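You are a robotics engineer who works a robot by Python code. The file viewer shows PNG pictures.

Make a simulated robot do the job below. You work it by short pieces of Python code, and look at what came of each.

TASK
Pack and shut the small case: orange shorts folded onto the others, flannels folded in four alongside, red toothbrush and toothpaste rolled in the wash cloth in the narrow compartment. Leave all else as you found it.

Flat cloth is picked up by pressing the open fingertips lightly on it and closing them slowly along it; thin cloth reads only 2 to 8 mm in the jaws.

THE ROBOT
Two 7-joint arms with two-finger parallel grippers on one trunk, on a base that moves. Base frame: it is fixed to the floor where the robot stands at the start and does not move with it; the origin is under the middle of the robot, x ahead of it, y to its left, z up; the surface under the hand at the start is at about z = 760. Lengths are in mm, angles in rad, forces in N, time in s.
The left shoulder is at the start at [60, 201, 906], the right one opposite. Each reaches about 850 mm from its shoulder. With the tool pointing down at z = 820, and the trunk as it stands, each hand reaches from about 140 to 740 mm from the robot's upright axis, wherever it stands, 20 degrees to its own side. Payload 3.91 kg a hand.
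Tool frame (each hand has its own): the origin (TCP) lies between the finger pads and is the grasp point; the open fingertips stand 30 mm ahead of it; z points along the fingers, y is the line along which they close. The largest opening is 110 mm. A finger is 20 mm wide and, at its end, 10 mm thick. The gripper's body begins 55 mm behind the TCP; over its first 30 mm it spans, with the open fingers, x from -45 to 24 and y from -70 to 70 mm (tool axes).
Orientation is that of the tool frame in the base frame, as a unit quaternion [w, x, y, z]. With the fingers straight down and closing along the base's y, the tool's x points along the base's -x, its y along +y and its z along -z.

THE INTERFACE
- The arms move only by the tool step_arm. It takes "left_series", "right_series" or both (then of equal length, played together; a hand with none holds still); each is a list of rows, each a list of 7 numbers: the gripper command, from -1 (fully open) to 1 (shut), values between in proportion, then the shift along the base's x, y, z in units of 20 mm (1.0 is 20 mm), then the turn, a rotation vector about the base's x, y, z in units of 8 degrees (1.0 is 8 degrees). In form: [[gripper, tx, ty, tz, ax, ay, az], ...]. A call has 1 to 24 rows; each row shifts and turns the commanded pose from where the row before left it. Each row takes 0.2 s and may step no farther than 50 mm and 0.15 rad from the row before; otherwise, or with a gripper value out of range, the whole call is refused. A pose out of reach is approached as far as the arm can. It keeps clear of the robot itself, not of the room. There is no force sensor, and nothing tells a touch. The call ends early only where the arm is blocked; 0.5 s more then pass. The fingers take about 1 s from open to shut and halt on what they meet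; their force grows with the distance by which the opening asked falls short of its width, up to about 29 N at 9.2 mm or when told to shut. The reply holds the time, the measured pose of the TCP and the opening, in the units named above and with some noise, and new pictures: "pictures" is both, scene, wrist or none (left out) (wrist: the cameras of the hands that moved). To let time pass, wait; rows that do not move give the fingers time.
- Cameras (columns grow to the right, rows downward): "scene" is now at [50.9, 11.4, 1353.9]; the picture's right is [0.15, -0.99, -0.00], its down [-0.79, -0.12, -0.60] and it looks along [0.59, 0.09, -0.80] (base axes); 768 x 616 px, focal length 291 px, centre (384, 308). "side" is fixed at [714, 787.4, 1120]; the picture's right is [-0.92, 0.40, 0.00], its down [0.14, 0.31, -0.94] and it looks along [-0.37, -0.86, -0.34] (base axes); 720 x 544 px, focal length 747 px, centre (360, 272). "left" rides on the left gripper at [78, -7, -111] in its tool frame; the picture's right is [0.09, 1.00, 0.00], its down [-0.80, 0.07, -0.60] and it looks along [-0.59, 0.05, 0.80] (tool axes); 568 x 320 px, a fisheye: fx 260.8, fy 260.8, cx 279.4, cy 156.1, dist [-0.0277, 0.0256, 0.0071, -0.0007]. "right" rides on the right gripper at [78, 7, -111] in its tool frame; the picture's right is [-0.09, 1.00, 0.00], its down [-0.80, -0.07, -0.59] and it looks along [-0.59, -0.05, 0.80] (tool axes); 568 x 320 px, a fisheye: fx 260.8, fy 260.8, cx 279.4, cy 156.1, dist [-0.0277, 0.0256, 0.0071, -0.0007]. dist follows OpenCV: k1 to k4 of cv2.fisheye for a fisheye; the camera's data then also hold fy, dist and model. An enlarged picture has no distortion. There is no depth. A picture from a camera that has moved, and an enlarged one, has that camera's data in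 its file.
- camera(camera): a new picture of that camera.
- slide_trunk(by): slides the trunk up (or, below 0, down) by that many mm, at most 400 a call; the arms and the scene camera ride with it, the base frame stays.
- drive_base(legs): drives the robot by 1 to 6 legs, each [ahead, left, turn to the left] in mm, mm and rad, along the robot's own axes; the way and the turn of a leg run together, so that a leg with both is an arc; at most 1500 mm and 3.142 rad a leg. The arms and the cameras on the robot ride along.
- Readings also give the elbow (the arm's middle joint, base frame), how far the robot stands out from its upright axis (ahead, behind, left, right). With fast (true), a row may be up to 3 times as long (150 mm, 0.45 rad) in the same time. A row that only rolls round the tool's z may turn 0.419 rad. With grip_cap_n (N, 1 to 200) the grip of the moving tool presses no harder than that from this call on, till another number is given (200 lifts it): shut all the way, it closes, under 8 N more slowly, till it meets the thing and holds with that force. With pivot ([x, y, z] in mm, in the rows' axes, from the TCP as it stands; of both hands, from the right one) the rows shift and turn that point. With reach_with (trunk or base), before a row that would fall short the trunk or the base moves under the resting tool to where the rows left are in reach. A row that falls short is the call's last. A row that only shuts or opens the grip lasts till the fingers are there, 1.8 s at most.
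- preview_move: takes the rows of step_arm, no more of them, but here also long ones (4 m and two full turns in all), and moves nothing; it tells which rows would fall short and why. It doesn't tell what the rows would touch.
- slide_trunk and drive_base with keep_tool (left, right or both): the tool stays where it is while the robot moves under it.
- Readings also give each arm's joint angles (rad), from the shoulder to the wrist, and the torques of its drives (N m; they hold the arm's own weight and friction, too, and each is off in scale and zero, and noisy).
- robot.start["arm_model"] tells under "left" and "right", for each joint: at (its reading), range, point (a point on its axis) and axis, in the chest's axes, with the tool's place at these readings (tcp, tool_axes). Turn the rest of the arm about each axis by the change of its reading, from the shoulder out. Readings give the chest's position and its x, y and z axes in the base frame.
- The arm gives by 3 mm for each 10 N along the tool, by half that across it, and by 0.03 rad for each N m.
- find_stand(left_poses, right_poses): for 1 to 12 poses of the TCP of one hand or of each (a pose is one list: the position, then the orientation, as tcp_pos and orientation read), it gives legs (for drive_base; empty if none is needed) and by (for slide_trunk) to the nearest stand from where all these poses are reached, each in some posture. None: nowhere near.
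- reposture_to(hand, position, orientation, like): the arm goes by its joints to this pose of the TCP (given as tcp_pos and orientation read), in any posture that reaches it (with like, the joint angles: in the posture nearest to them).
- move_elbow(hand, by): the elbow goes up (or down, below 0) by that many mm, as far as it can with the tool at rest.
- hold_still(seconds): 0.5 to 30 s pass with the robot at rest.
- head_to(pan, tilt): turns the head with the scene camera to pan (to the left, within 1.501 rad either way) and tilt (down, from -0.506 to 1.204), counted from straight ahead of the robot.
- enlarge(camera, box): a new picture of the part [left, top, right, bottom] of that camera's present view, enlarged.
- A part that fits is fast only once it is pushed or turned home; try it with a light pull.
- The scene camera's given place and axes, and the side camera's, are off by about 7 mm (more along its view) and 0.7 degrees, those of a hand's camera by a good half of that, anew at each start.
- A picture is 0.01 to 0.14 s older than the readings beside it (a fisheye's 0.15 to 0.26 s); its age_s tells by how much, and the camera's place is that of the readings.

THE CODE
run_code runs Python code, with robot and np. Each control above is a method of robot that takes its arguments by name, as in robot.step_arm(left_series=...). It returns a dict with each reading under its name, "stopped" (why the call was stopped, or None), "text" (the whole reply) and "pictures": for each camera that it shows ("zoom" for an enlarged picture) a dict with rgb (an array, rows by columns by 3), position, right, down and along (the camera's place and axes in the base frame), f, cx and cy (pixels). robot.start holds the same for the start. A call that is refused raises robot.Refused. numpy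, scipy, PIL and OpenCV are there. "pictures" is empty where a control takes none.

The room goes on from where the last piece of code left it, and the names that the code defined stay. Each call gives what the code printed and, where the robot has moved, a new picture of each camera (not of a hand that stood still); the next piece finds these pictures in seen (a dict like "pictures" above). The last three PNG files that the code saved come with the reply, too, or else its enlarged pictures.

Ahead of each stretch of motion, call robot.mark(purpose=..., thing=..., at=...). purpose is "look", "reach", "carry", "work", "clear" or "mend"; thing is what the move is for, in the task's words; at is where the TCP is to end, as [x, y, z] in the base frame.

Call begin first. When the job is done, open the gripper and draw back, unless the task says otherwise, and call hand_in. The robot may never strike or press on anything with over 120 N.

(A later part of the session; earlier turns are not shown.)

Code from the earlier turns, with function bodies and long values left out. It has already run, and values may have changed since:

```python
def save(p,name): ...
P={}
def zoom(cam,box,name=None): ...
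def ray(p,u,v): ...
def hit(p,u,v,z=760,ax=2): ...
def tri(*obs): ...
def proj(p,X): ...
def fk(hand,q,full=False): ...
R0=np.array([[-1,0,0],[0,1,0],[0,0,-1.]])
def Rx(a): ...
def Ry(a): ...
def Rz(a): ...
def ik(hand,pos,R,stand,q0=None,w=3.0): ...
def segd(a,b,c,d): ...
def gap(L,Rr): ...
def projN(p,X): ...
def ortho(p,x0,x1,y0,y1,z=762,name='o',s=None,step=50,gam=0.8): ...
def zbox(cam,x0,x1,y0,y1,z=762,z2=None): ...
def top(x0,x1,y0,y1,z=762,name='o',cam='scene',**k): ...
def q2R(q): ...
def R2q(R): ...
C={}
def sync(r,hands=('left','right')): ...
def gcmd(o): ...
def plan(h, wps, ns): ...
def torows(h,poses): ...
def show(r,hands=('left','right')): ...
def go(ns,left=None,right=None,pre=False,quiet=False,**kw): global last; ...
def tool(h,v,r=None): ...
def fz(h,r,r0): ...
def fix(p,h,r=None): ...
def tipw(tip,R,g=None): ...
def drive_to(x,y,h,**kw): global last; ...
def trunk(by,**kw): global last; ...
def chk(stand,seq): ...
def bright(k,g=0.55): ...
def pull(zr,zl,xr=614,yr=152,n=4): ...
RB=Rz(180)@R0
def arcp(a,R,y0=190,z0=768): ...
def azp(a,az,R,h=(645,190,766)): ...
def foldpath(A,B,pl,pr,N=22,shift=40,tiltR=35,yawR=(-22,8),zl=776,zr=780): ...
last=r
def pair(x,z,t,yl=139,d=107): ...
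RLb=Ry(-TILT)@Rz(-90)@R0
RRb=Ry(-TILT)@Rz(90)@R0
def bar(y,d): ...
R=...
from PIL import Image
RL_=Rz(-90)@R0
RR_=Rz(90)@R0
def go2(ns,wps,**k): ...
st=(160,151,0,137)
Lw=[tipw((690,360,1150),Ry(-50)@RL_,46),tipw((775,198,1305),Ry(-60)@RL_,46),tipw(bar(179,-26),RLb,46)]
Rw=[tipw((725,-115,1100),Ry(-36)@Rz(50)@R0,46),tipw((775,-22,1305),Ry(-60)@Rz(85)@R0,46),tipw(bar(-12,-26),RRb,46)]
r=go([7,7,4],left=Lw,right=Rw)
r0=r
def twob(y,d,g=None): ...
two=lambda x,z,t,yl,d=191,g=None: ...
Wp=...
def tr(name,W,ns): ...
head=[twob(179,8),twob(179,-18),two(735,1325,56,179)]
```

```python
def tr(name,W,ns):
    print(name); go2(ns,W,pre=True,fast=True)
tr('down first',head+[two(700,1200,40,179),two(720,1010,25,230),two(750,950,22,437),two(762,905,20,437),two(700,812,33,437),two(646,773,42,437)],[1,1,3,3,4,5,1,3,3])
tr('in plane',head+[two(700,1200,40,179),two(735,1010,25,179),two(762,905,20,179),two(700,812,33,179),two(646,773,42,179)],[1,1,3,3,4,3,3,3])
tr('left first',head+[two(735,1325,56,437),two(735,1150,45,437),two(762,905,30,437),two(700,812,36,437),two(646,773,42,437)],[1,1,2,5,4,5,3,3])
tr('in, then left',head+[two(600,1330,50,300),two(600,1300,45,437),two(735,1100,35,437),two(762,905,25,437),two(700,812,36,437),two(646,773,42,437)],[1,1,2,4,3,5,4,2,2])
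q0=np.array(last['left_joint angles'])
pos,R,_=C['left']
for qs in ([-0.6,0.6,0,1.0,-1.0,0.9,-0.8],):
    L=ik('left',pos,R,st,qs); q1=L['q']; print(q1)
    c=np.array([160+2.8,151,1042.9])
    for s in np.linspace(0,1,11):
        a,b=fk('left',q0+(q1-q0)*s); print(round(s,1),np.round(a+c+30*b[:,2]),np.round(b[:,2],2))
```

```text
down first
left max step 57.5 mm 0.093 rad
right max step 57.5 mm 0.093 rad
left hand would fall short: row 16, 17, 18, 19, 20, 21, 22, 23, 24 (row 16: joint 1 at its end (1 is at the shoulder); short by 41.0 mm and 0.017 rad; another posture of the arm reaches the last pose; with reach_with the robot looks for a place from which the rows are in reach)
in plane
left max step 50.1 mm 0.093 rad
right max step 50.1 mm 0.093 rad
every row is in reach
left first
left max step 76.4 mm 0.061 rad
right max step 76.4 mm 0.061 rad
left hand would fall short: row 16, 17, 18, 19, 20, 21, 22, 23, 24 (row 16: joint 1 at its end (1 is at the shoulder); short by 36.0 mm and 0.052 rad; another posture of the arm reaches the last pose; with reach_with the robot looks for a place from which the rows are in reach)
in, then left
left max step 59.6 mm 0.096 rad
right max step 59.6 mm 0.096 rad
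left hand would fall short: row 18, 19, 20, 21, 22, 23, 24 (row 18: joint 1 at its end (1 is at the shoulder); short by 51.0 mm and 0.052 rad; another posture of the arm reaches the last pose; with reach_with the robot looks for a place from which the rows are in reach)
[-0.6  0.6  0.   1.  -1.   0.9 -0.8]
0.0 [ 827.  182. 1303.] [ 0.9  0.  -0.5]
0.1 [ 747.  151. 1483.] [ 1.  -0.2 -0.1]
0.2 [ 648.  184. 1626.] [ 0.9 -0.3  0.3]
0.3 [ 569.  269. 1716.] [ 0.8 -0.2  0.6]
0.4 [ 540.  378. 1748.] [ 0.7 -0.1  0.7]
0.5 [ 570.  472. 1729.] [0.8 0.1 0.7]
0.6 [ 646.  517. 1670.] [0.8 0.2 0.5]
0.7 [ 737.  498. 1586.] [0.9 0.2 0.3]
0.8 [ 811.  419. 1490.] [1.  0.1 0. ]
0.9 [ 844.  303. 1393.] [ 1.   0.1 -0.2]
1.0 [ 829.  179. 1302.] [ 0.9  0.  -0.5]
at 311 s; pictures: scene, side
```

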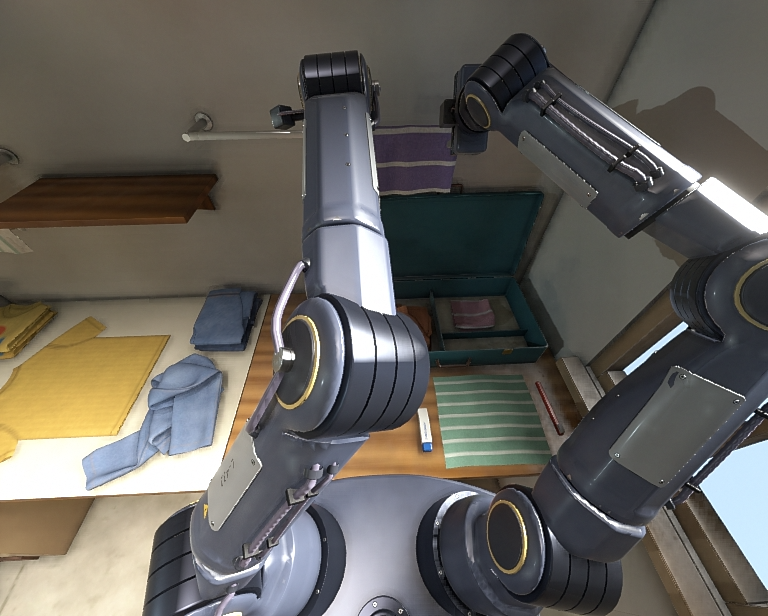

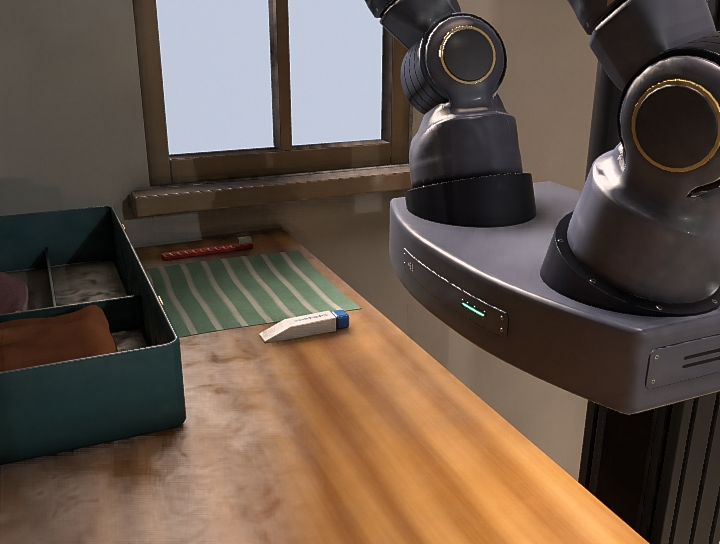

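```python
r=go2([5],[twob(179,8)],quiet=True); r1=r
print(fz('left',r,r0),fz('right',r,r0))
r=go([2],left=[(None,None,0)],right=[(None,None,0)],grip_cap_n=8,quiet=True); r2=r
print(r['left_opening'],r['right_opening'],fz('left',r,r1),fz('right',r,r1))
if 13<r['left_opening']<21 and 13<r['right_opening']<21:
    robot.mark(purpose='carry',thing='purple flannel',at=[float(v) for v in tipw(bar(-12,-18),RRb)[0]])
    r=go2([10],[twob(179,-18)],quiet=True)
    print(r['left_opening'],r['right_opening'],fz('left',r,r2),fz('right',r,r2))
    r=go([1],left=[(None,None,0)],right=[(None,None,0)],grip_cap_n=200); r3=r
```

```text
[-2.8  0.9  0.3] [-6.  -1.2  0.7]
17.4 17.3 [-4.3 -0.1 -5. ] [ 2.3 -0.4  0.1]
9.9 10.0 [ 6.  -0.4  5. ] [ 2.6  1.4 -0.5]
left at [810.2, 179.1, 1309.9] err [ 1.   0.1 -1.9] rot [ 0.1  0.1 -0.1] open 8.1 
   q [1.965, -1.009, 1.513, 1.012, -2.342, -0.805, 1.499] tau [-3.85, 12.24, -4.76, -5.54, 0.03, 0.98, -0.08] el [330.8, 164.6, 1303.4]
right at [809.8, -13.7, 1312.6] err [ 0.6 -1.7  0.8] rot [-0.2  0.  -0.1] open 8.6 
   q [0.168, 0.489, 0.916, 1.154, -1.325, 0.963, -0.867] tau [-4.2, -13.08, 3.64, -5.07, -0.52, -0.72, -0.06] el [376.7, -177.1, 1313.5]
t 319.0 stopped None base [160.3, 151.2, 0.002] chest z 1043.8
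at 319 s; pictures: scene, right, left, side
```

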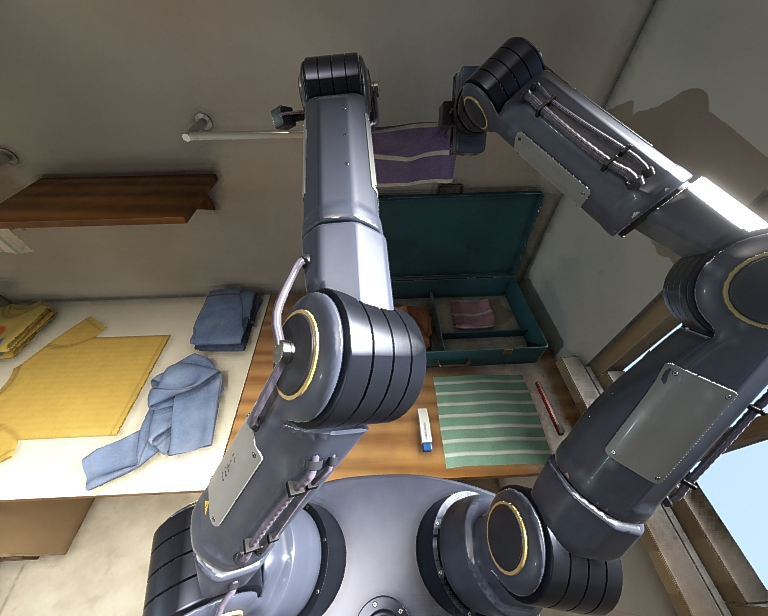

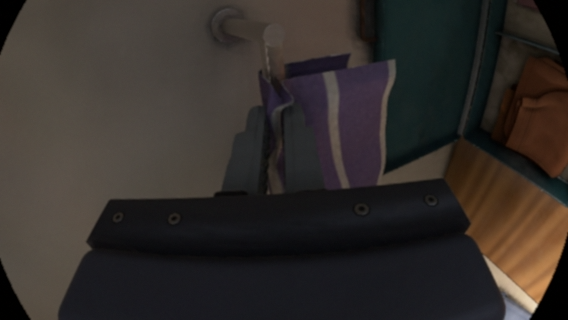

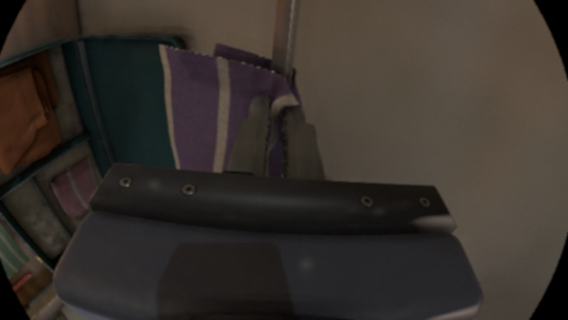

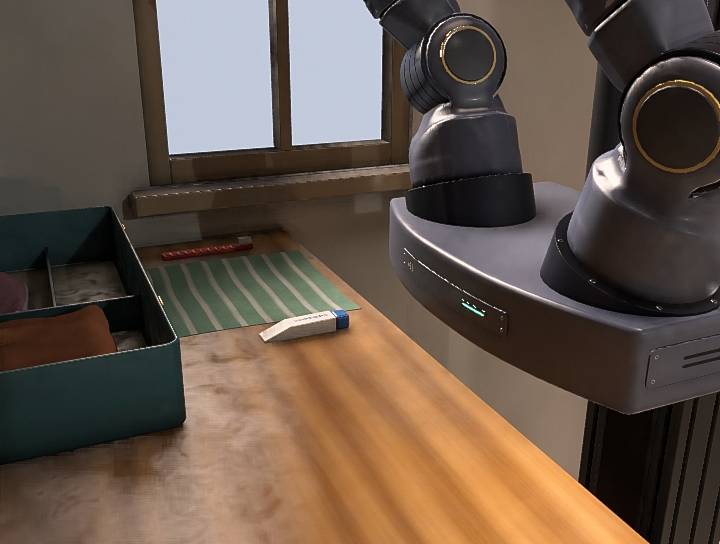

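```python
robot.mark(purpose='carry',thing='purple flannel',at=[710,-12,1342])
r=go2([3,4],[two(800,1318,62,179),two(735,1325,56,179)])
print({k:v for k,v in r.items() if 'stand' in k})
robot.mark(purpose='look',thing='floor beside the base',at=[710,-12,1342])
h=robot.head_to(pan=1.45,tilt=1.0)
ph=h['pictures']['scene']; save(ph,'hd.png')
```

```text
left at [712.4, 179.2, 1340.6] err [ 2.3  0.2 -1.2] rot [0.3 0.1 0. ] open 8.2 
   q [1.707, -0.929, 1.361, 1.131, -2.456, -1.025, 1.524] tau [-2.85, 9.97, -4.67, -5.36, -0.05, 0.98, -0.07] el [256.5, 166.6, 1325.8]
right at [710.9, -14.9, 1342.4] err [ 0.8 -2.9  0.6] rot [-0.   0.3  0.2] open 8.6 
   q [0.265, 0.269, 1.035, 1.264, -1.084, 1.154, -0.923] tau [-3.52, -9.13, 2.73, -5.83, -0.68, -0.73, -0.05] el [305.1, -184.1, 1341.2]
t 321.6 stopped None base [160.3, 151.2, 0.002] chest z 1043.9
{'stands out': [585.0, 287.0, 287.0, 418.0]}
at 324 s; pictures: scene, right, left, side, hd.png
```

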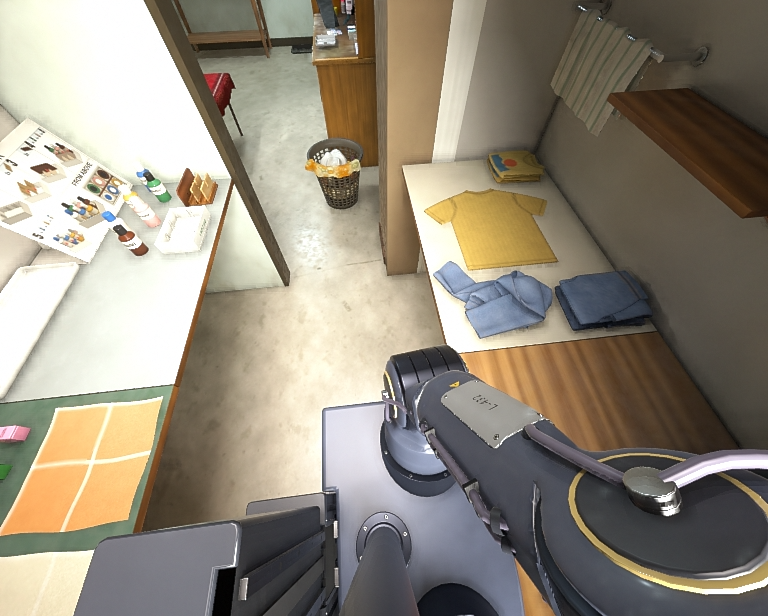

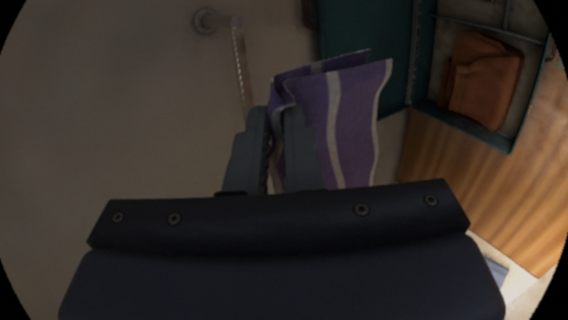

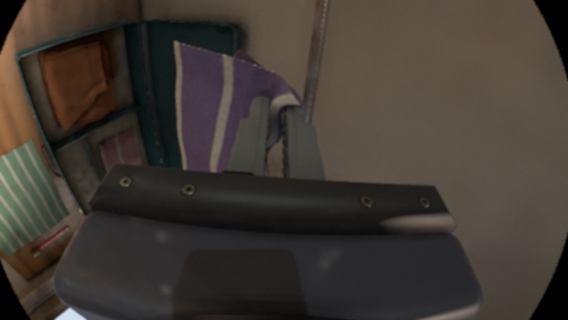

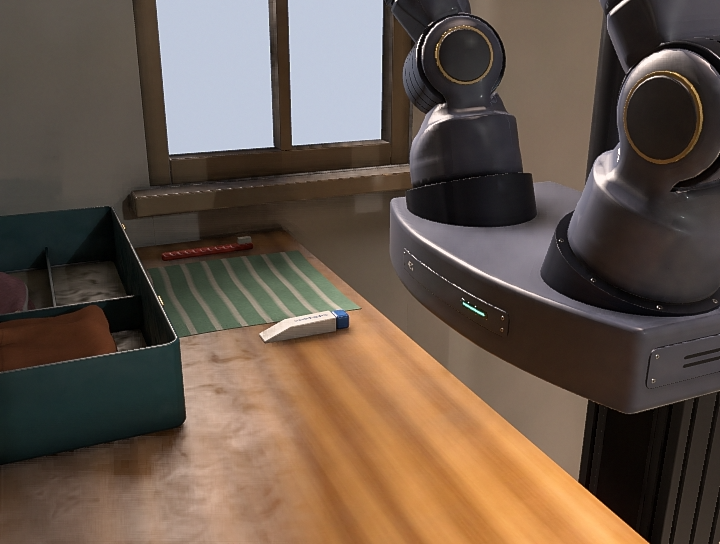

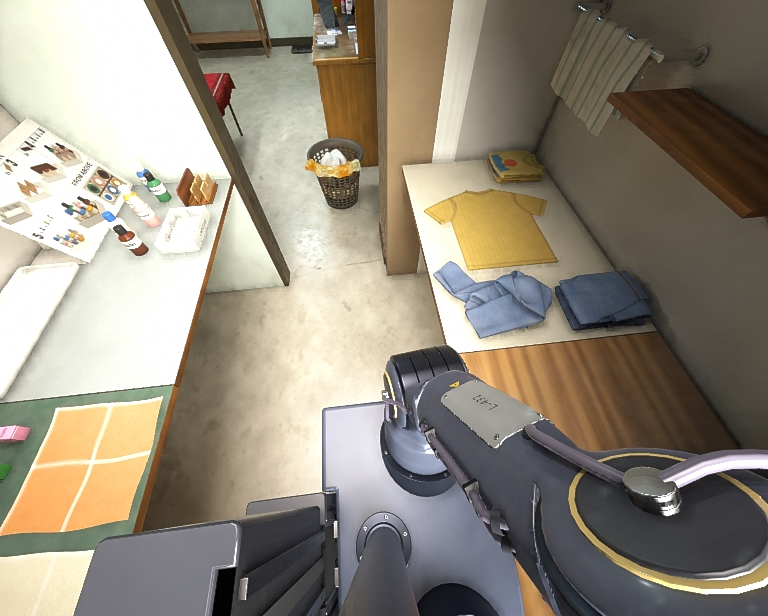

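```python
for z in (760,850,900):
    print(z,[hit(ph,*uv,z)[:2] for uv in [(232,182),(178,385),(140,530)]])
print(hit(ph,289,285,0),hit(ph,465,352,760),hit(ph,403,166,760))
```

```text
760 [array([-349.6, 1370.9]), array([-349.9,  517.5]), array([-348.9,  221.9])]
850 [array([-288.7, 1228.5]), array([-289. ,  480.9]), array([-288.1,  221.9])]
900 [array([-254.8, 1149.3]), array([-255.1,  460.5]), array([-254.3,  221.9])]
[-328.1 1415.9    0. ] [396.7 518.  760. ] [ 365.2 1397.2  760. ]
at 324 s; pictures: none, as the robot has not moved
```

```python
robot.mark(purpose='carry',thing='purple flannel',at=[565,118,1342])
h=robot.head_to(pan=-0.05,tilt=0.85)
Cold={k:list(v) for k,v in C.items()}
r=drive_to(15,281,0.0)
print(C['left'][0]-C['right'][0])
W=[two(560,1200,40,309),two(580,1010,25,309),two(598,905,20,309)]
W2=[two(584,862,24,309),two(536,812,33,309),two(494,779,41,309),two(482,773,42,309)]
go2([4,6,4,2,3,3,2],W+W2,pre=True)
```

```text
left at [566.8, 309.6, 1340.0] err [0. 0. 0.] rot [0. 0. 0.] open 8.2 
   q [1.705, -0.929, 1.361, 1.131, -2.456, -1.025, 1.524] tau [-2.5, 9.82, -4.52, -5.33, 0.01, 0.98, -0.09] el [112.5, 296.7, 1323.1]
right at [566.4, 116.1, 1343.3] err [0. 0. 0.] rot [0. 0. 0.] open 8.6 
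   q [0.265, 0.269, 1.035, 1.264, -1.086, 1.154, -0.923] tau [-3.34, -9.53, 2.82, -5.41, -0.63, -0.66, 0.02] el [161.1, -55.8, 1340.5]
t 327.7 stopped None base [17.4, 282.5, -0.003] chest z 1043.6
[  0.4 193.5  -3.3]
left max step 32.4 mm 0.070 rad
right max step 32.3 mm 0.069 rad
every row is in reach
at 328 s; pictures: scene, right, left, side
```

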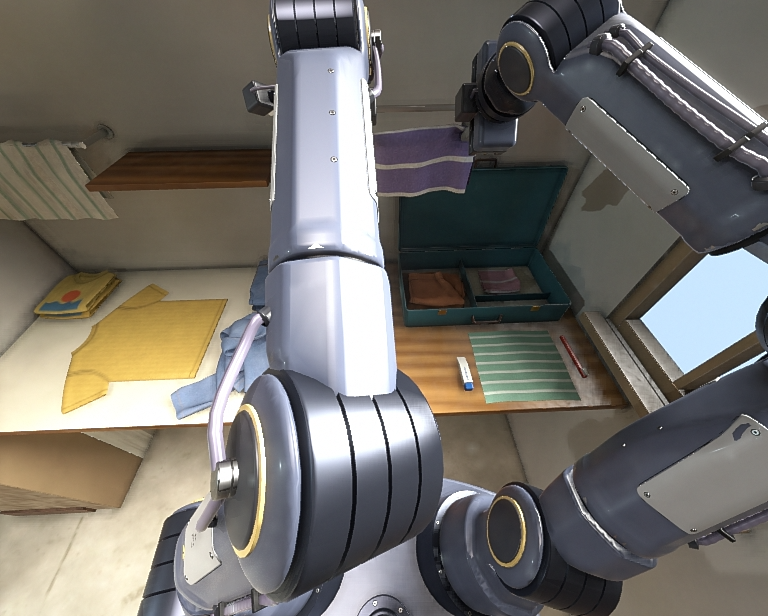

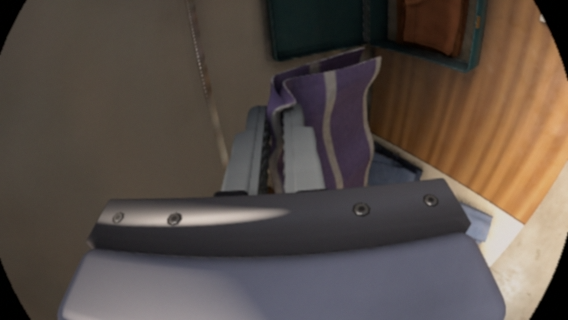

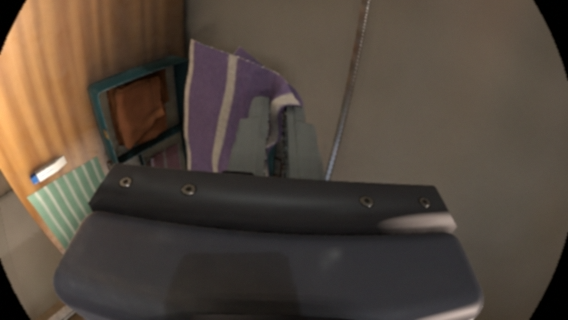

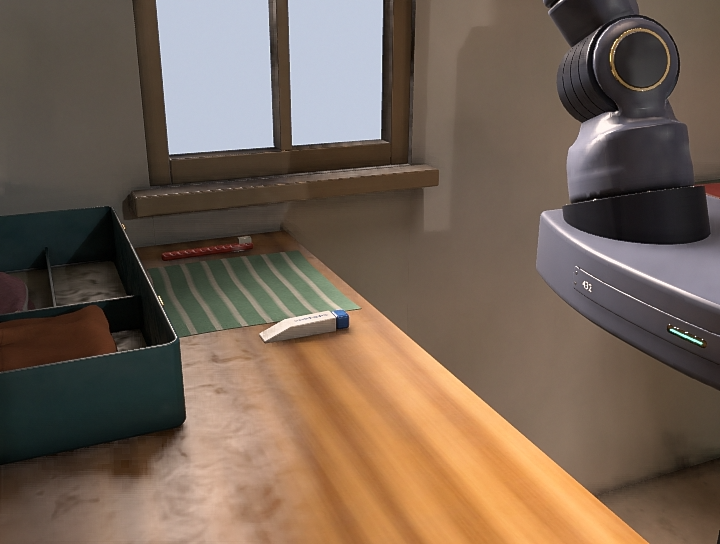

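```python
robot.mark(purpose='carry',thing='purple flannel',at=[588,118,933])
r=go2([4,6,5],W); r4=r
```

```text
left at [588.3, 307.8, 933.6] err [ 0.6 -1.2  0.4] rot [-0.2  0.1  0.1] open 8.5 
   q [2.073, -1.251, 1.897, 1.482, -2.199, -0.862, 1.328] tau [-4.74, 14.95, -5.7, -4.21, 0.11, 0.4, -0.1] el [231.2, 252.6, 1243.3]
right at [587.6, 118.8, 930.4] err [-0.1  0.8 -2.8] rot [ 0.2 -0.2  0. ] open 8.5 
   q [0.337, 0.782, 0.726, 1.628, -1.208, 0.944, -0.679] tau [-5.07, -14.28, 4.25, -3.57, -0.33, -0.27, 0.02] el [302.0, -76.4, 1240.3]
t 331.9 stopped None base [17.5, 282.4, -0.003] chest z 1043.9
at 332 s; pictures: scene, right, left, side
```

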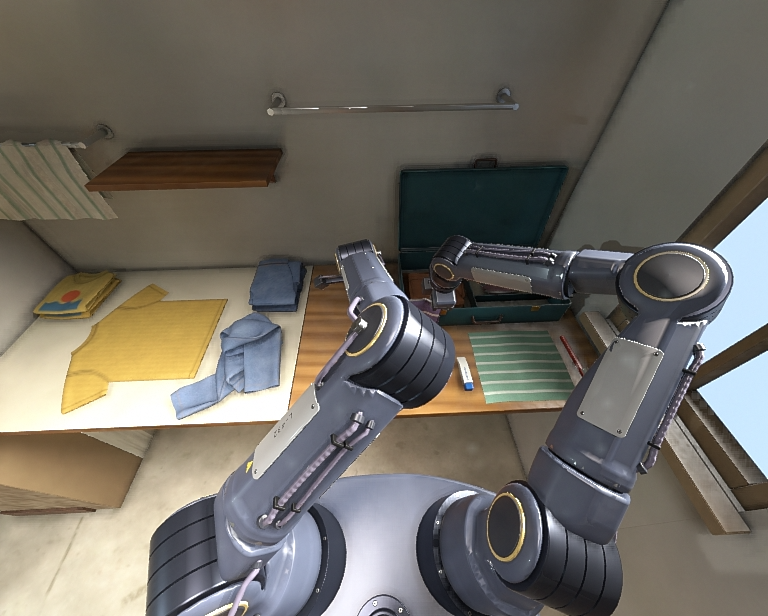

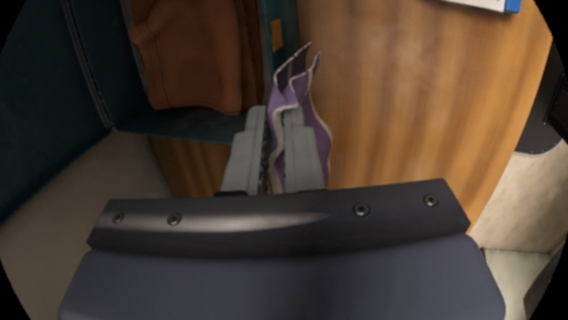

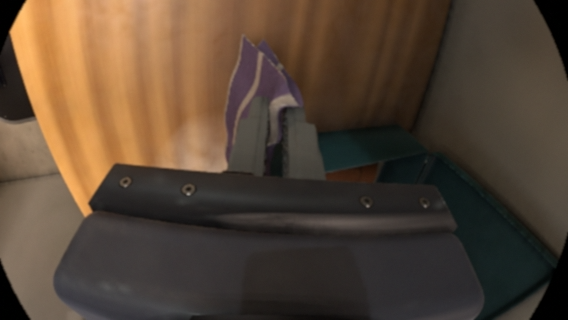

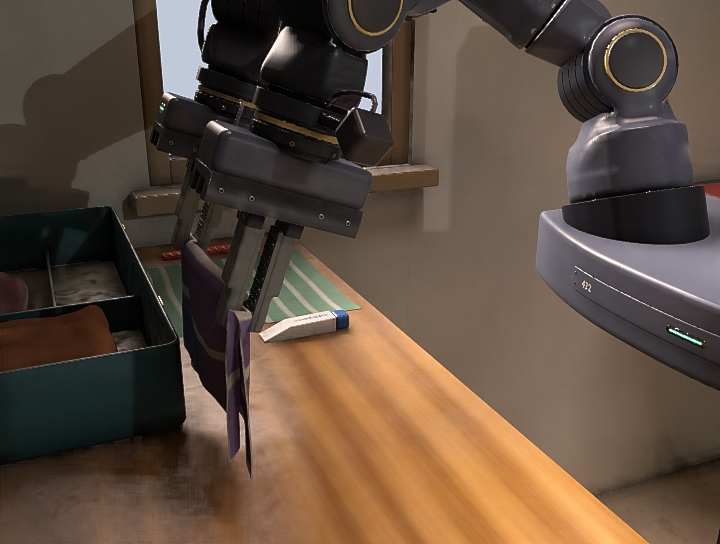

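```python
def two2(x,z,t,g=None): return tipw((x,310,z),Ry(-t)@RL_,g),tipw((x,117.5,z+3),Ry(-t)@RR_,g)
W2=[two2(584,862,24),two2(536,812,33),two2(494,779,41),two2(482,774,42)]
W3=[two2(478,779,42,30),two2(454,801,42,34)]
go2([3,4,4,2,4,3],W2+W3,pre=True)
robot.mark(purpose='work',thing='purple flannel',at=[462,118,797])
r=go2([3,4,4,2],W2)
```

```text
left max step 19.7 mm 0.039 rad
right max step 19.8 mm 0.039 rad
every row is in reach
left at [462.3, 311.7, 796.6] err [0.4 1.7 0.3] rot [ 0.2  0.2 -0.2] open 8.4 
   q [1.84, -1.461, 2.251, 2.135, -0.206, -0.426, -0.34] tau [-2.2, 12.37, -5.04, -1.21, 0.2, -0.28, -0.01] el [166.4, 190.9, 1190.1]
right at [462.1, 117.0, 797.2] err [ 0.2 -0.5 -2.1] rot [ 0.2  0.3 -0.1] open 8.4 
   q [0.489, 1.014, 0.546, 2.3, -2.628, 1.051, 0.578] tau [-4.08, -11.58, 3.75, 0.22, -0.5, 0.43, -0.05] el [326.6, -107.5, 1164.8]
t 336.1 stopped None base [17.5, 282.4, -0.003] chest z 1043.9
at 336 s; pictures: scene, right, left, side
```

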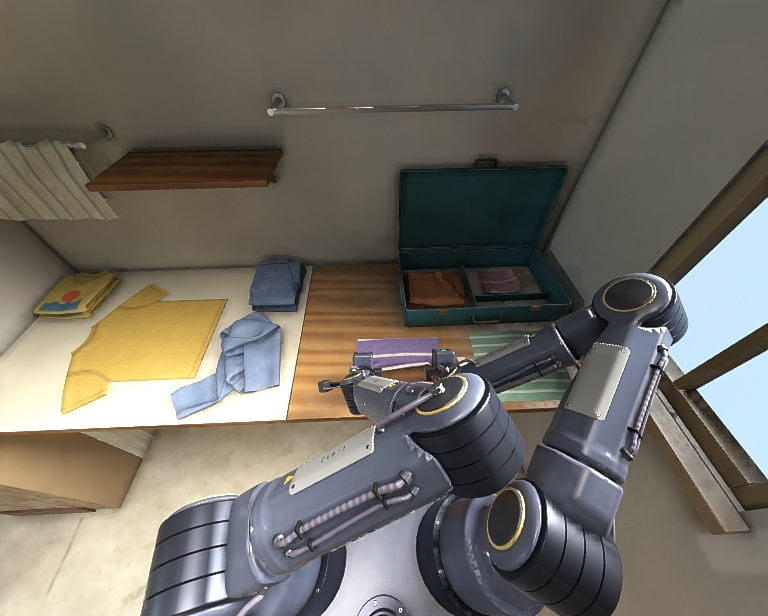

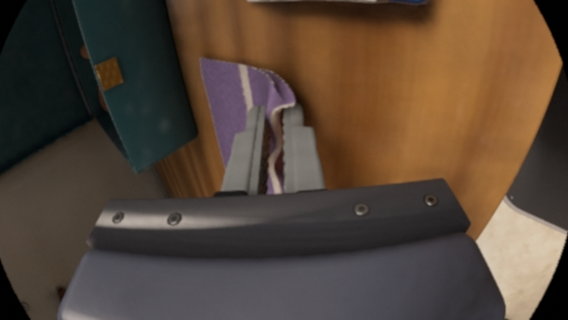

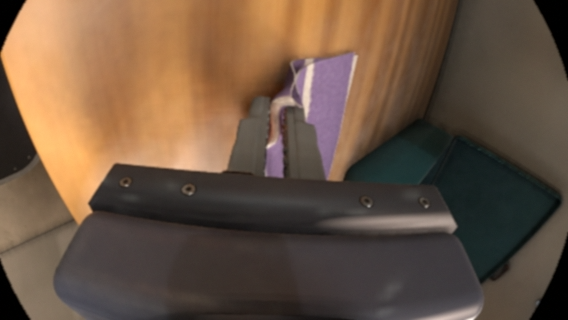

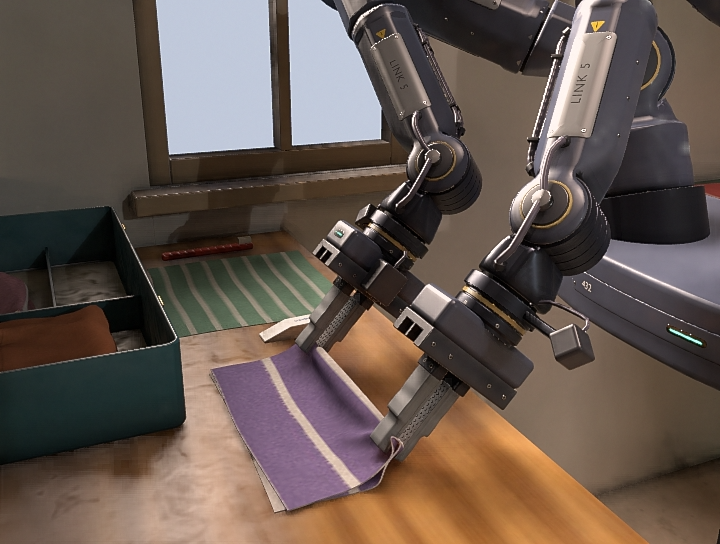

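```python
robot.mark(purpose='clear',thing='purple flannel',at=[450,118,880])
Lw=[W3[0][0],W3[1][0],tipw((470,318,930),Ry(-30)@RL_,46)]
Rw=[W3[0][1],W3[1][1],tipw((478,110,860),Ry(-24)@Rz(62)@R0,50)]
go([4,3,5],left=Lw,right=Rw,pre=True)
r=go([4,3,5],left=Lw,right=Rw)
```

```text
left max step 38.1 mm 0.042 rad
right max step 19.9 mm 0.116 rad
every row is in reach
left at [455.7, 317.3, 956.4] err [ 0.7 -0.7  0.4] rot [ 0.3  0.3 -0. ] open 45.5 
   q [1.951, -0.649, 2.389, 2.066, -0.433, 0.326, -0.663] tau [-2.99, 7.7, -1.7, -4.88, -0.13, -0.51, -0.03] el [152.6, 395.7, 1359.5]
right at [465.0, 110.5, 888.1] err [-0.8  0.5  0.7] rot [-0.1  0.2 -0. ] open 50.1 
   q [0.483, 0.644, 0.759, 2.159, -1.597, 0.773, 0.319] tau [-3.92, -10.77, 3.72, -1.96, -0.4, 0.01, 0.01] el [256.6, -100.9, 1264.8]
t 339.1 stopped None base [17.5, 282.4, -0.003] chest z 1044.2
at 339 s; pictures: scene, right, left, side
```

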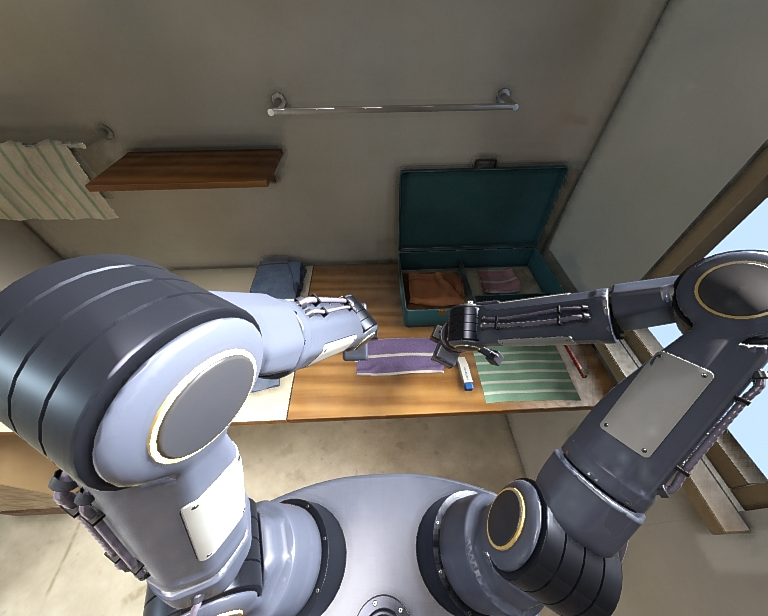

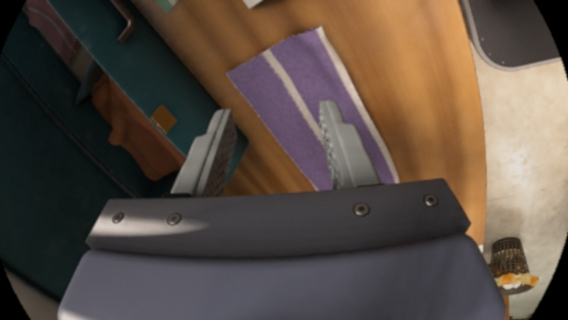

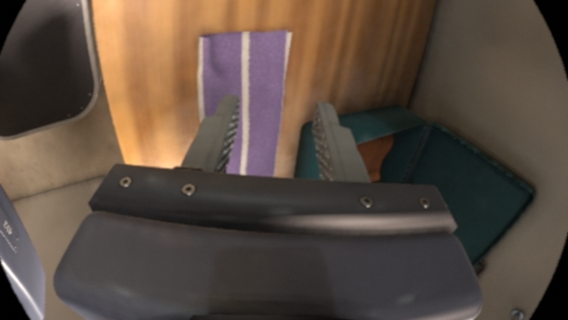

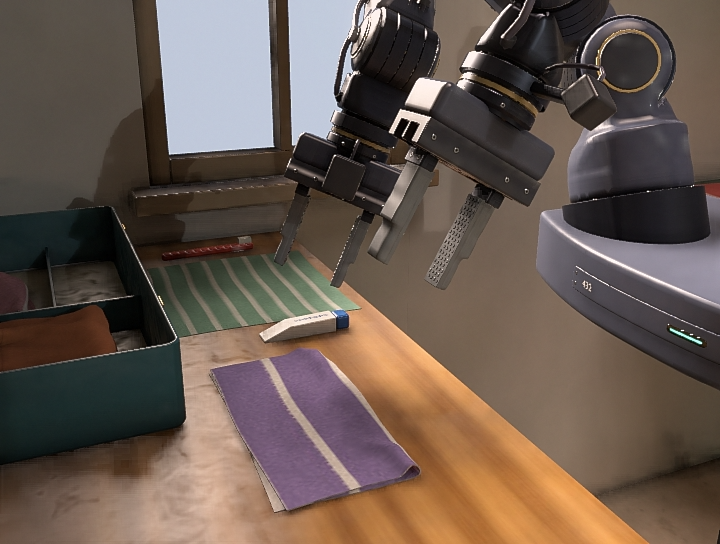

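```python
top(430,630,60,370,763,'o1',step=25)
top(340,640,-400,80,761,'o2',step=25)
ps=seen['scene']; sd=seen['side']
# sill corners
z=zoom('scene',[540,290,760,466],'z1')
```

```text
o1 px->mm: x=630-row/3.226, y=370-col/3.226
o2 px->mm: x=640-row/2.083, y=80-col/2.083
at 339 s; pictures: o1.png, o2.png, z1.png
```

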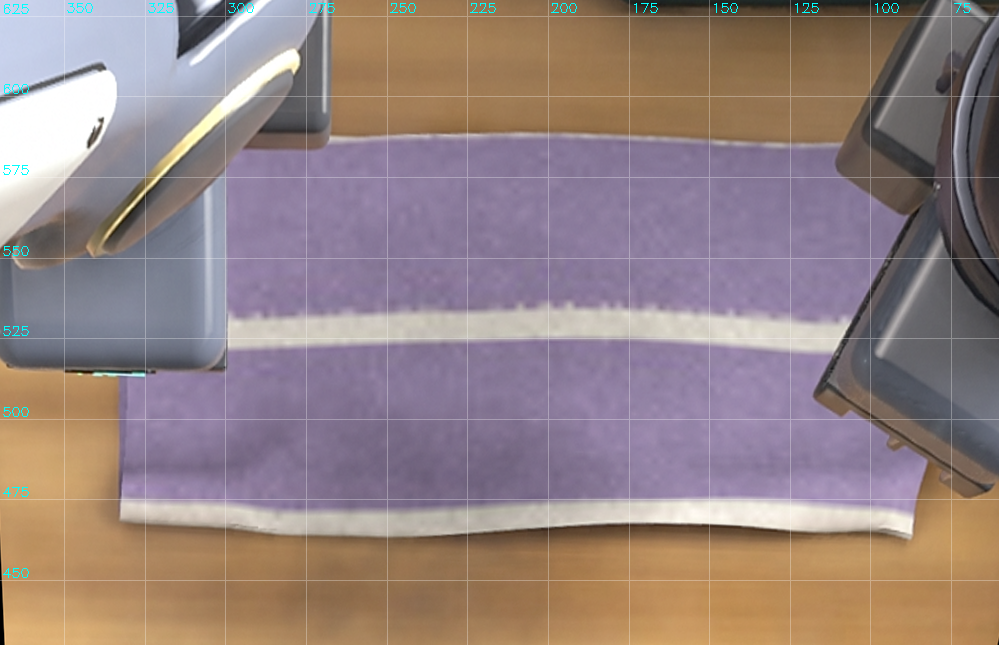

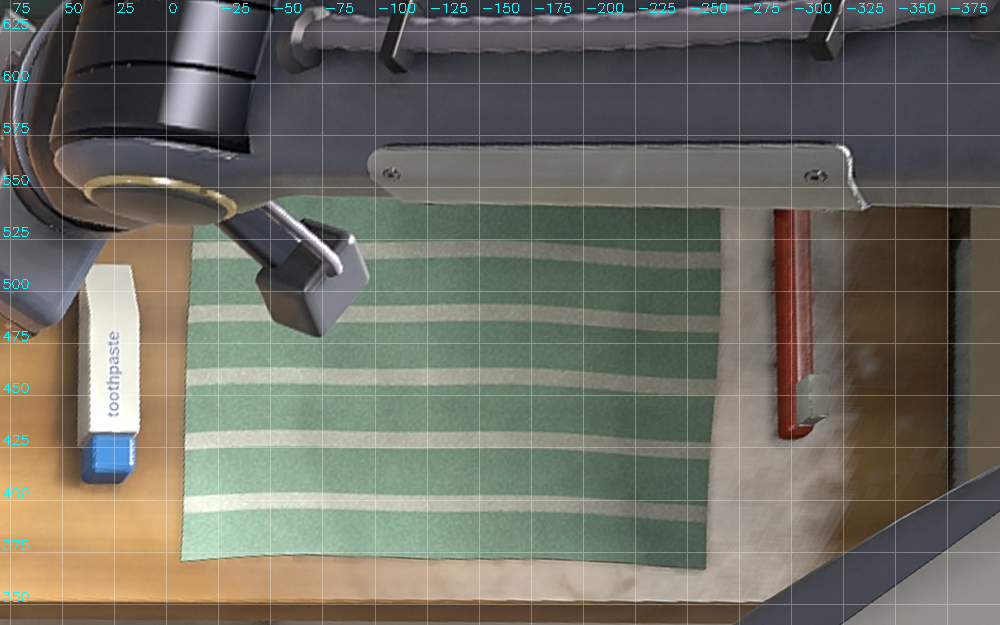

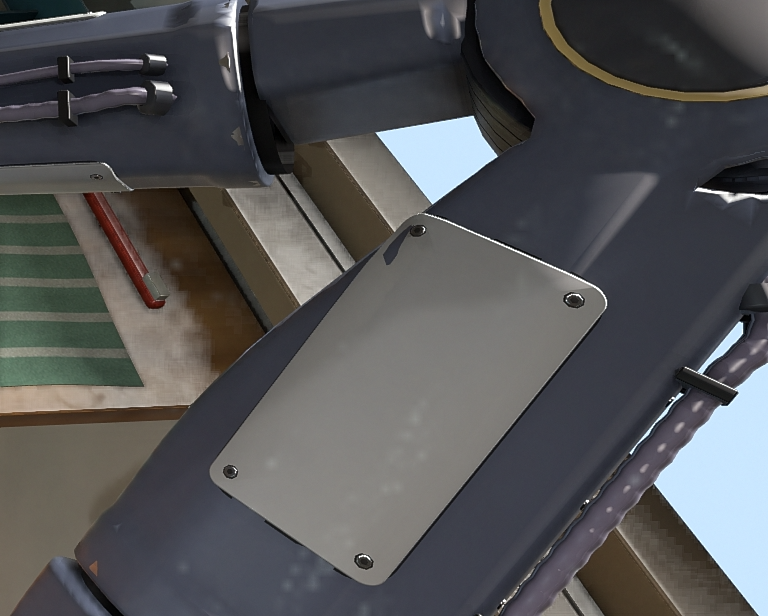

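```python
zoom('side',[120,150,300,286],'z2'); zoom('side',[245,280,365,370],'z3'); 
pr=fix(seen['right'],'right'); pl=fix(seen['left'],'left')
ortho(pr,430,630,60,370,763,'o3',step=25); ortho(pl,430,630,60,370,763,'o4',step=25)
Image.fromarray(np.vstack([np.array(Image.open('o3.png')),np.array(Image.open('o4.png'))])).save('o5.png')
Image.open('z2.png').save('a2.png');Image.open('z3.png').save('a3.png');Image.open('o5.png').save('a4.png')
```

```text
o3 px->mm: x=630-row/3.226, y=370-col/3.226
o4 px->mm: x=630-row/3.226, y=370-col/3.226
at 339 s; pictures: a2.png, a3.png, a4.png
```

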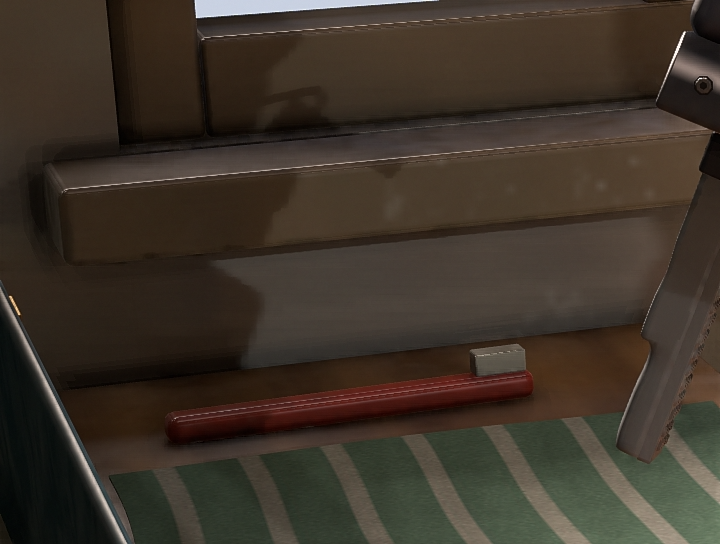

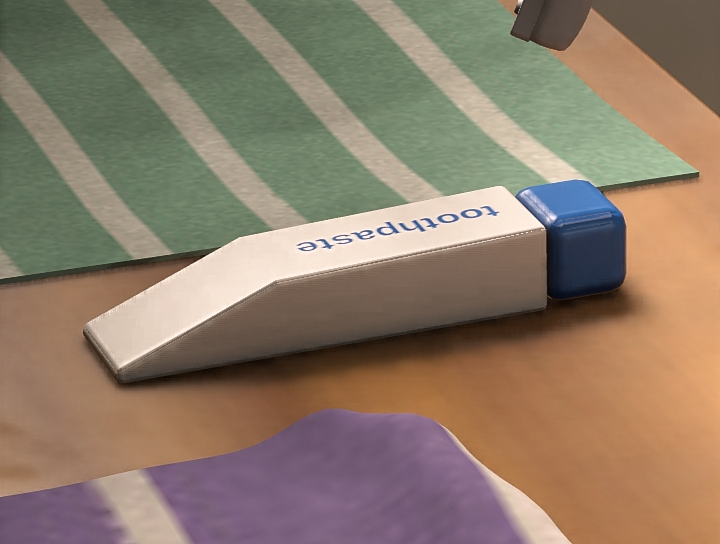

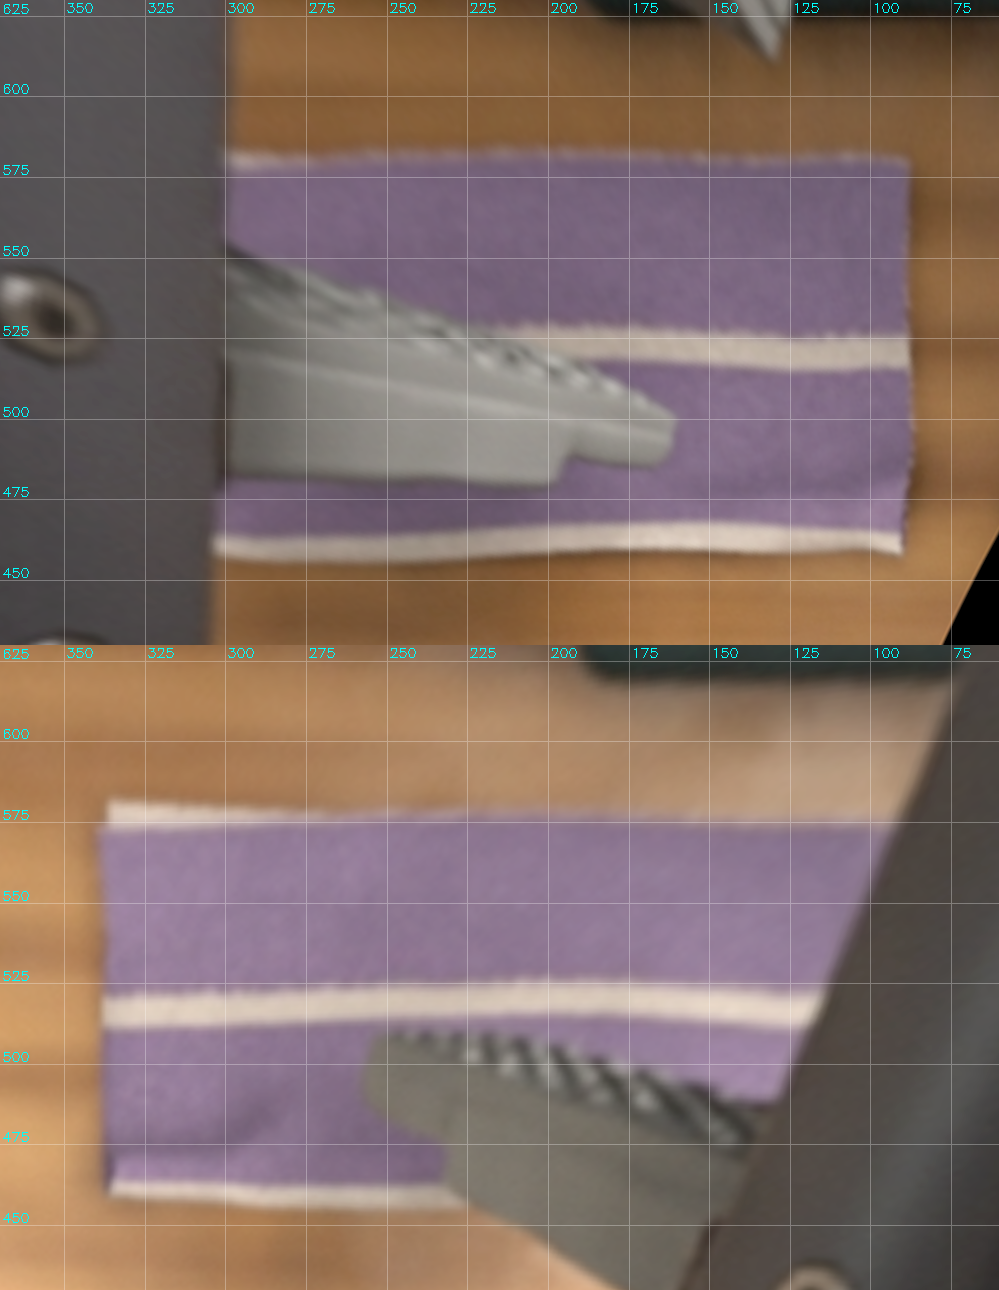

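```python
def yz(a,b):
    (o1,d1),(o2,d2)=ray(*a),ray(*b); t=np.linalg.solve(np.array([d1[1:],-d2[1:]]).T,(o2-o1)[1:]); return (o1+t[0]*d1), (o2+t[1]*d2)
print('sill top front',yz((P['z2'],400,160),(P['z1'],268,252)))
print('sill bottom front',yz((P['z2'],400,236),(P['z1'],240,250)))
print('wall foot',hit(P['z2'],450,345,760),hit(P['z1'],225,265,760))
for uv in [(84,333),(121,383),(547,310),(626,290)]: print(hit(P['z3'],*uv,760))
a=hit(P['z3'],547,310,760); print('top near',hit(P['z3'],545,227,a[1],1),'far',hit(P['z3'],503,186,hit(P['z3'],545,227,a[1],1)[2]))
for uv in [(170,445),(533,396)]: print(hit(P['z2'],*uv,760))
b=hit(P['z2'],533,396,760); print(hit(P['z2'],528,371,b[1]-6,1),hit(P['z2'],522,345,b[1]-6,1))
def seqs(xl=560,xr=415):
    return [('items',(465,30,765),RB,(505,-297,763),Rx(-15)@R0),
     ('edgeR',(xl,-250,761),RB,(xr,-245,761),R0),
     ('overR',(xl,-170,850),RB,(xr,-170,850),R0),
     ('landR',(xl,-110,785),Rx(-25)@RB,(xr,-110,785),Rx(-25)@R0),
     ('edgeL',(xl,-15,761),RB,(xr,-15,761),R0),
     ('overL',(xl,-110,880),RB,(xr,-110,880),R0),
     ('landL',(xl,-185,785),Rx(25)@RB,(xr,-185,785),Rx(25)@R0)]
def chk2(stand,seq,ql=None,qr=None):
    for n,pl,Rl,pr,Rr in seq:
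        L=ik('left',np.array(pl)-30*Rl[:,2],Rl,stand,ql);R=ik('right',np.array(pr)-30*Rr[:,2],Rr,stand,qr);ql=L['q'];qr=R['q']
        print('  ',n,round(L['err']),round(R['err']),'gap',round(gap(L,R)),np.round(ql,1),np.round(qr,1),'elR',np.round(R['el']))
for s in [(100,80,-25,137),(110,60,-15,137),(130,100,-35,137)]:
    print(s); chk2(s,seqs(),[-0.3,0.9,0,1.4,0,0.8,2.5])
```

```text
sill top front (array([ 463.8, -342.7,  841.2]), array([ 431.1, -342.7,  841.2]))
sill bottom front (array([ 463.4, -353.3,  808. ]), array([ 452.1, -353.3,  808. ]))
wall foot [ 445.5 -355.4  760. ] [ 465.4 -376.8  760. ]
[512.2  28.7 760. ]
[512.   52.7 760. ]
[427.5  53.9 760. ]
[409.9  51.3 760. ]
top near [427.7  53.9 777.4] far [427.8  32.  777.4]
[ 570.2 -275.4  760. ]
[ 432.7 -278.3  760. ]
[ 432.5 -284.3  768.3] [ 434.4 -284.3  779. ]
(100, 80, -25, 137)
   items 0 0 gap 122 [-1.   1.1 -0.9  2.2  1.1  0.5  3. ] [-0.2  1.  -0.1  1.6 -0.8  0.7  0.4] elR [ 318. -248. 1239.]
   edgeR 87 0 gap 10 [-1.   1.6 -1.2  1.4  1.6  1.   3. ] [-0.1  0.8 -0.1  1.9 -0.6  0.5  0.2] elR [ 272. -273. 1272.]
   overR 61 0 gap -49 [-1.1  1.7 -1.7  1.5  1.6  1.5  3. ] [-0.4  0.6 -0.   2.  -0.5  0.7  0.3] elR [ 225. -232. 1325.]
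   landR 0 0 gap -67 [-1.   1.8 -1.6  1.8  2.   1.5  2.8] [-0.7  1.   0.   1.9 -1.   0.9  1.2] elR [ 318. -123. 1272.]
   edgeL 0 0 gap -70 [-1.   1.9 -1.6  1.8  1.6  1.4  2.9] [-0.6  1.   0.1  1.9 -0.7  0.5  0.9] elR [ 323. -138. 1268.]
   overL 34 0 gap -92 [-1.1  1.8 -1.9  1.6  1.6  1.7  3. ] [-0.5  0.6  0.   2.  -0.5  0.8  0.5] elR [ 218. -209. 1336.]
   landL 115 0 gap 16 [-1.1  2.  -1.8  1.3  1.5  1.6  3. ] [ 0.   0.8 -0.   1.9  0.1  0.6 -0.5] elR [ 254. -305. 1265.]
(110, 60, -15, 137)
   items 0 0 gap 120 [-1.1  1.2 -0.9  2.1  1.   0.5  3. ] [-0.1  0.9 -0.2  1.8 -0.9  0.6  0.6] elR [ 351. -262. 1260.]
   edgeR 89 0 gap 10 [-1.2  1.7 -1.2  1.3  1.6  1.   3. ] [-0.   0.7 -0.2  2.1 -0.7  0.4  0.4] elR [ 308. -286. 1286.]
   overR 63 0 gap -47 [-1.2  1.7 -1.6  1.5  1.6  1.5  3. ] [-0.3  0.5 -0.1  2.2 -0.6  0.6  0.4] elR [ 250. -249. 1338.]
   landR 0 0 gap -71 [-1.2  1.8 -1.5  1.7  2.   1.5  2.8] [-0.6  1.   0.   2.1 -1.   0.8  1.3] elR [ 356. -128. 1281.]
   edgeL 0 0 gap -72 [-1.2  1.9 -1.5  1.7  1.6  1.4  2.9] [-0.6  1.   0.1  2.1 -0.8  0.5  1.2] elR [ 361. -140. 1277.]
   overL 36 0 gap -89 [-1.2  1.8 -1.8  1.5  1.6  1.7  3. ] [-0.4  0.5  0.   2.2 -0.5  0.7  0.6] elR [ 243. -227. 1347.]
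   landL 116 0 gap 18 [-1.2  2.  -1.8  1.3  1.5  1.6  3. ] [ 0.1  0.7 -0.1  2.1  0.2  0.5 -0.6] elR [ 288. -319. 1281.]
(130, 100, -35, 137)
   items 0 0 gap 134 [-0.9  1.  -0.8  2.3  1.1  0.4  3. ] [-0.3  1.1 -0.1  1.6 -0.8  0.7  0.3] elR [ 309. -236. 1233.]
   edgeR 83 0 gap 13 [-1.   1.6 -1.2  1.5  1.6  0.9  3. ] [-0.2  0.9 -0.1  1.9 -0.6  0.5  0.1] elR [ 261. -260. 1267.]
   overR 60 0 gap -51 [-1.1  1.7 -1.7  1.7  1.6  1.5  3. ] [-0.4  0.7 -0.   2.  -0.5  0.7  0.2] elR [ 217. -215. 1322.]
   landR 0 0 gap -64 [-1.   1.8 -1.6  2.   2.   1.5  2.8] [-0.8  1.   0.   2.  -1.   0.8  1.1] elR [ 311. -114. 1274.]
   edgeL 0 0 gap -68 [-1.   1.9 -1.6  2.   1.6  1.4  2.8] [-0.7  1.   0.1  2.  -0.7  0.5  0.9] elR [ 315. -130. 1268.]
   overL 32 0 gap -98 [-1.   1.9 -2.   1.7  1.6  1.8  3. ] [-0.6  0.6  0.1  2.  -0.5  0.8  0.4] elR [ 209. -192. 1334.]
   landL 113 0 gap 14 [-1.   2.  -1.9  1.4  1.5  1.7  3. ] [-0.1  0.9 -0.   1.8  0.1  0.7 -0.5] elR [ 242. -292. 1258.]
at 339 s; pictures: none, as the robot has not moved
```

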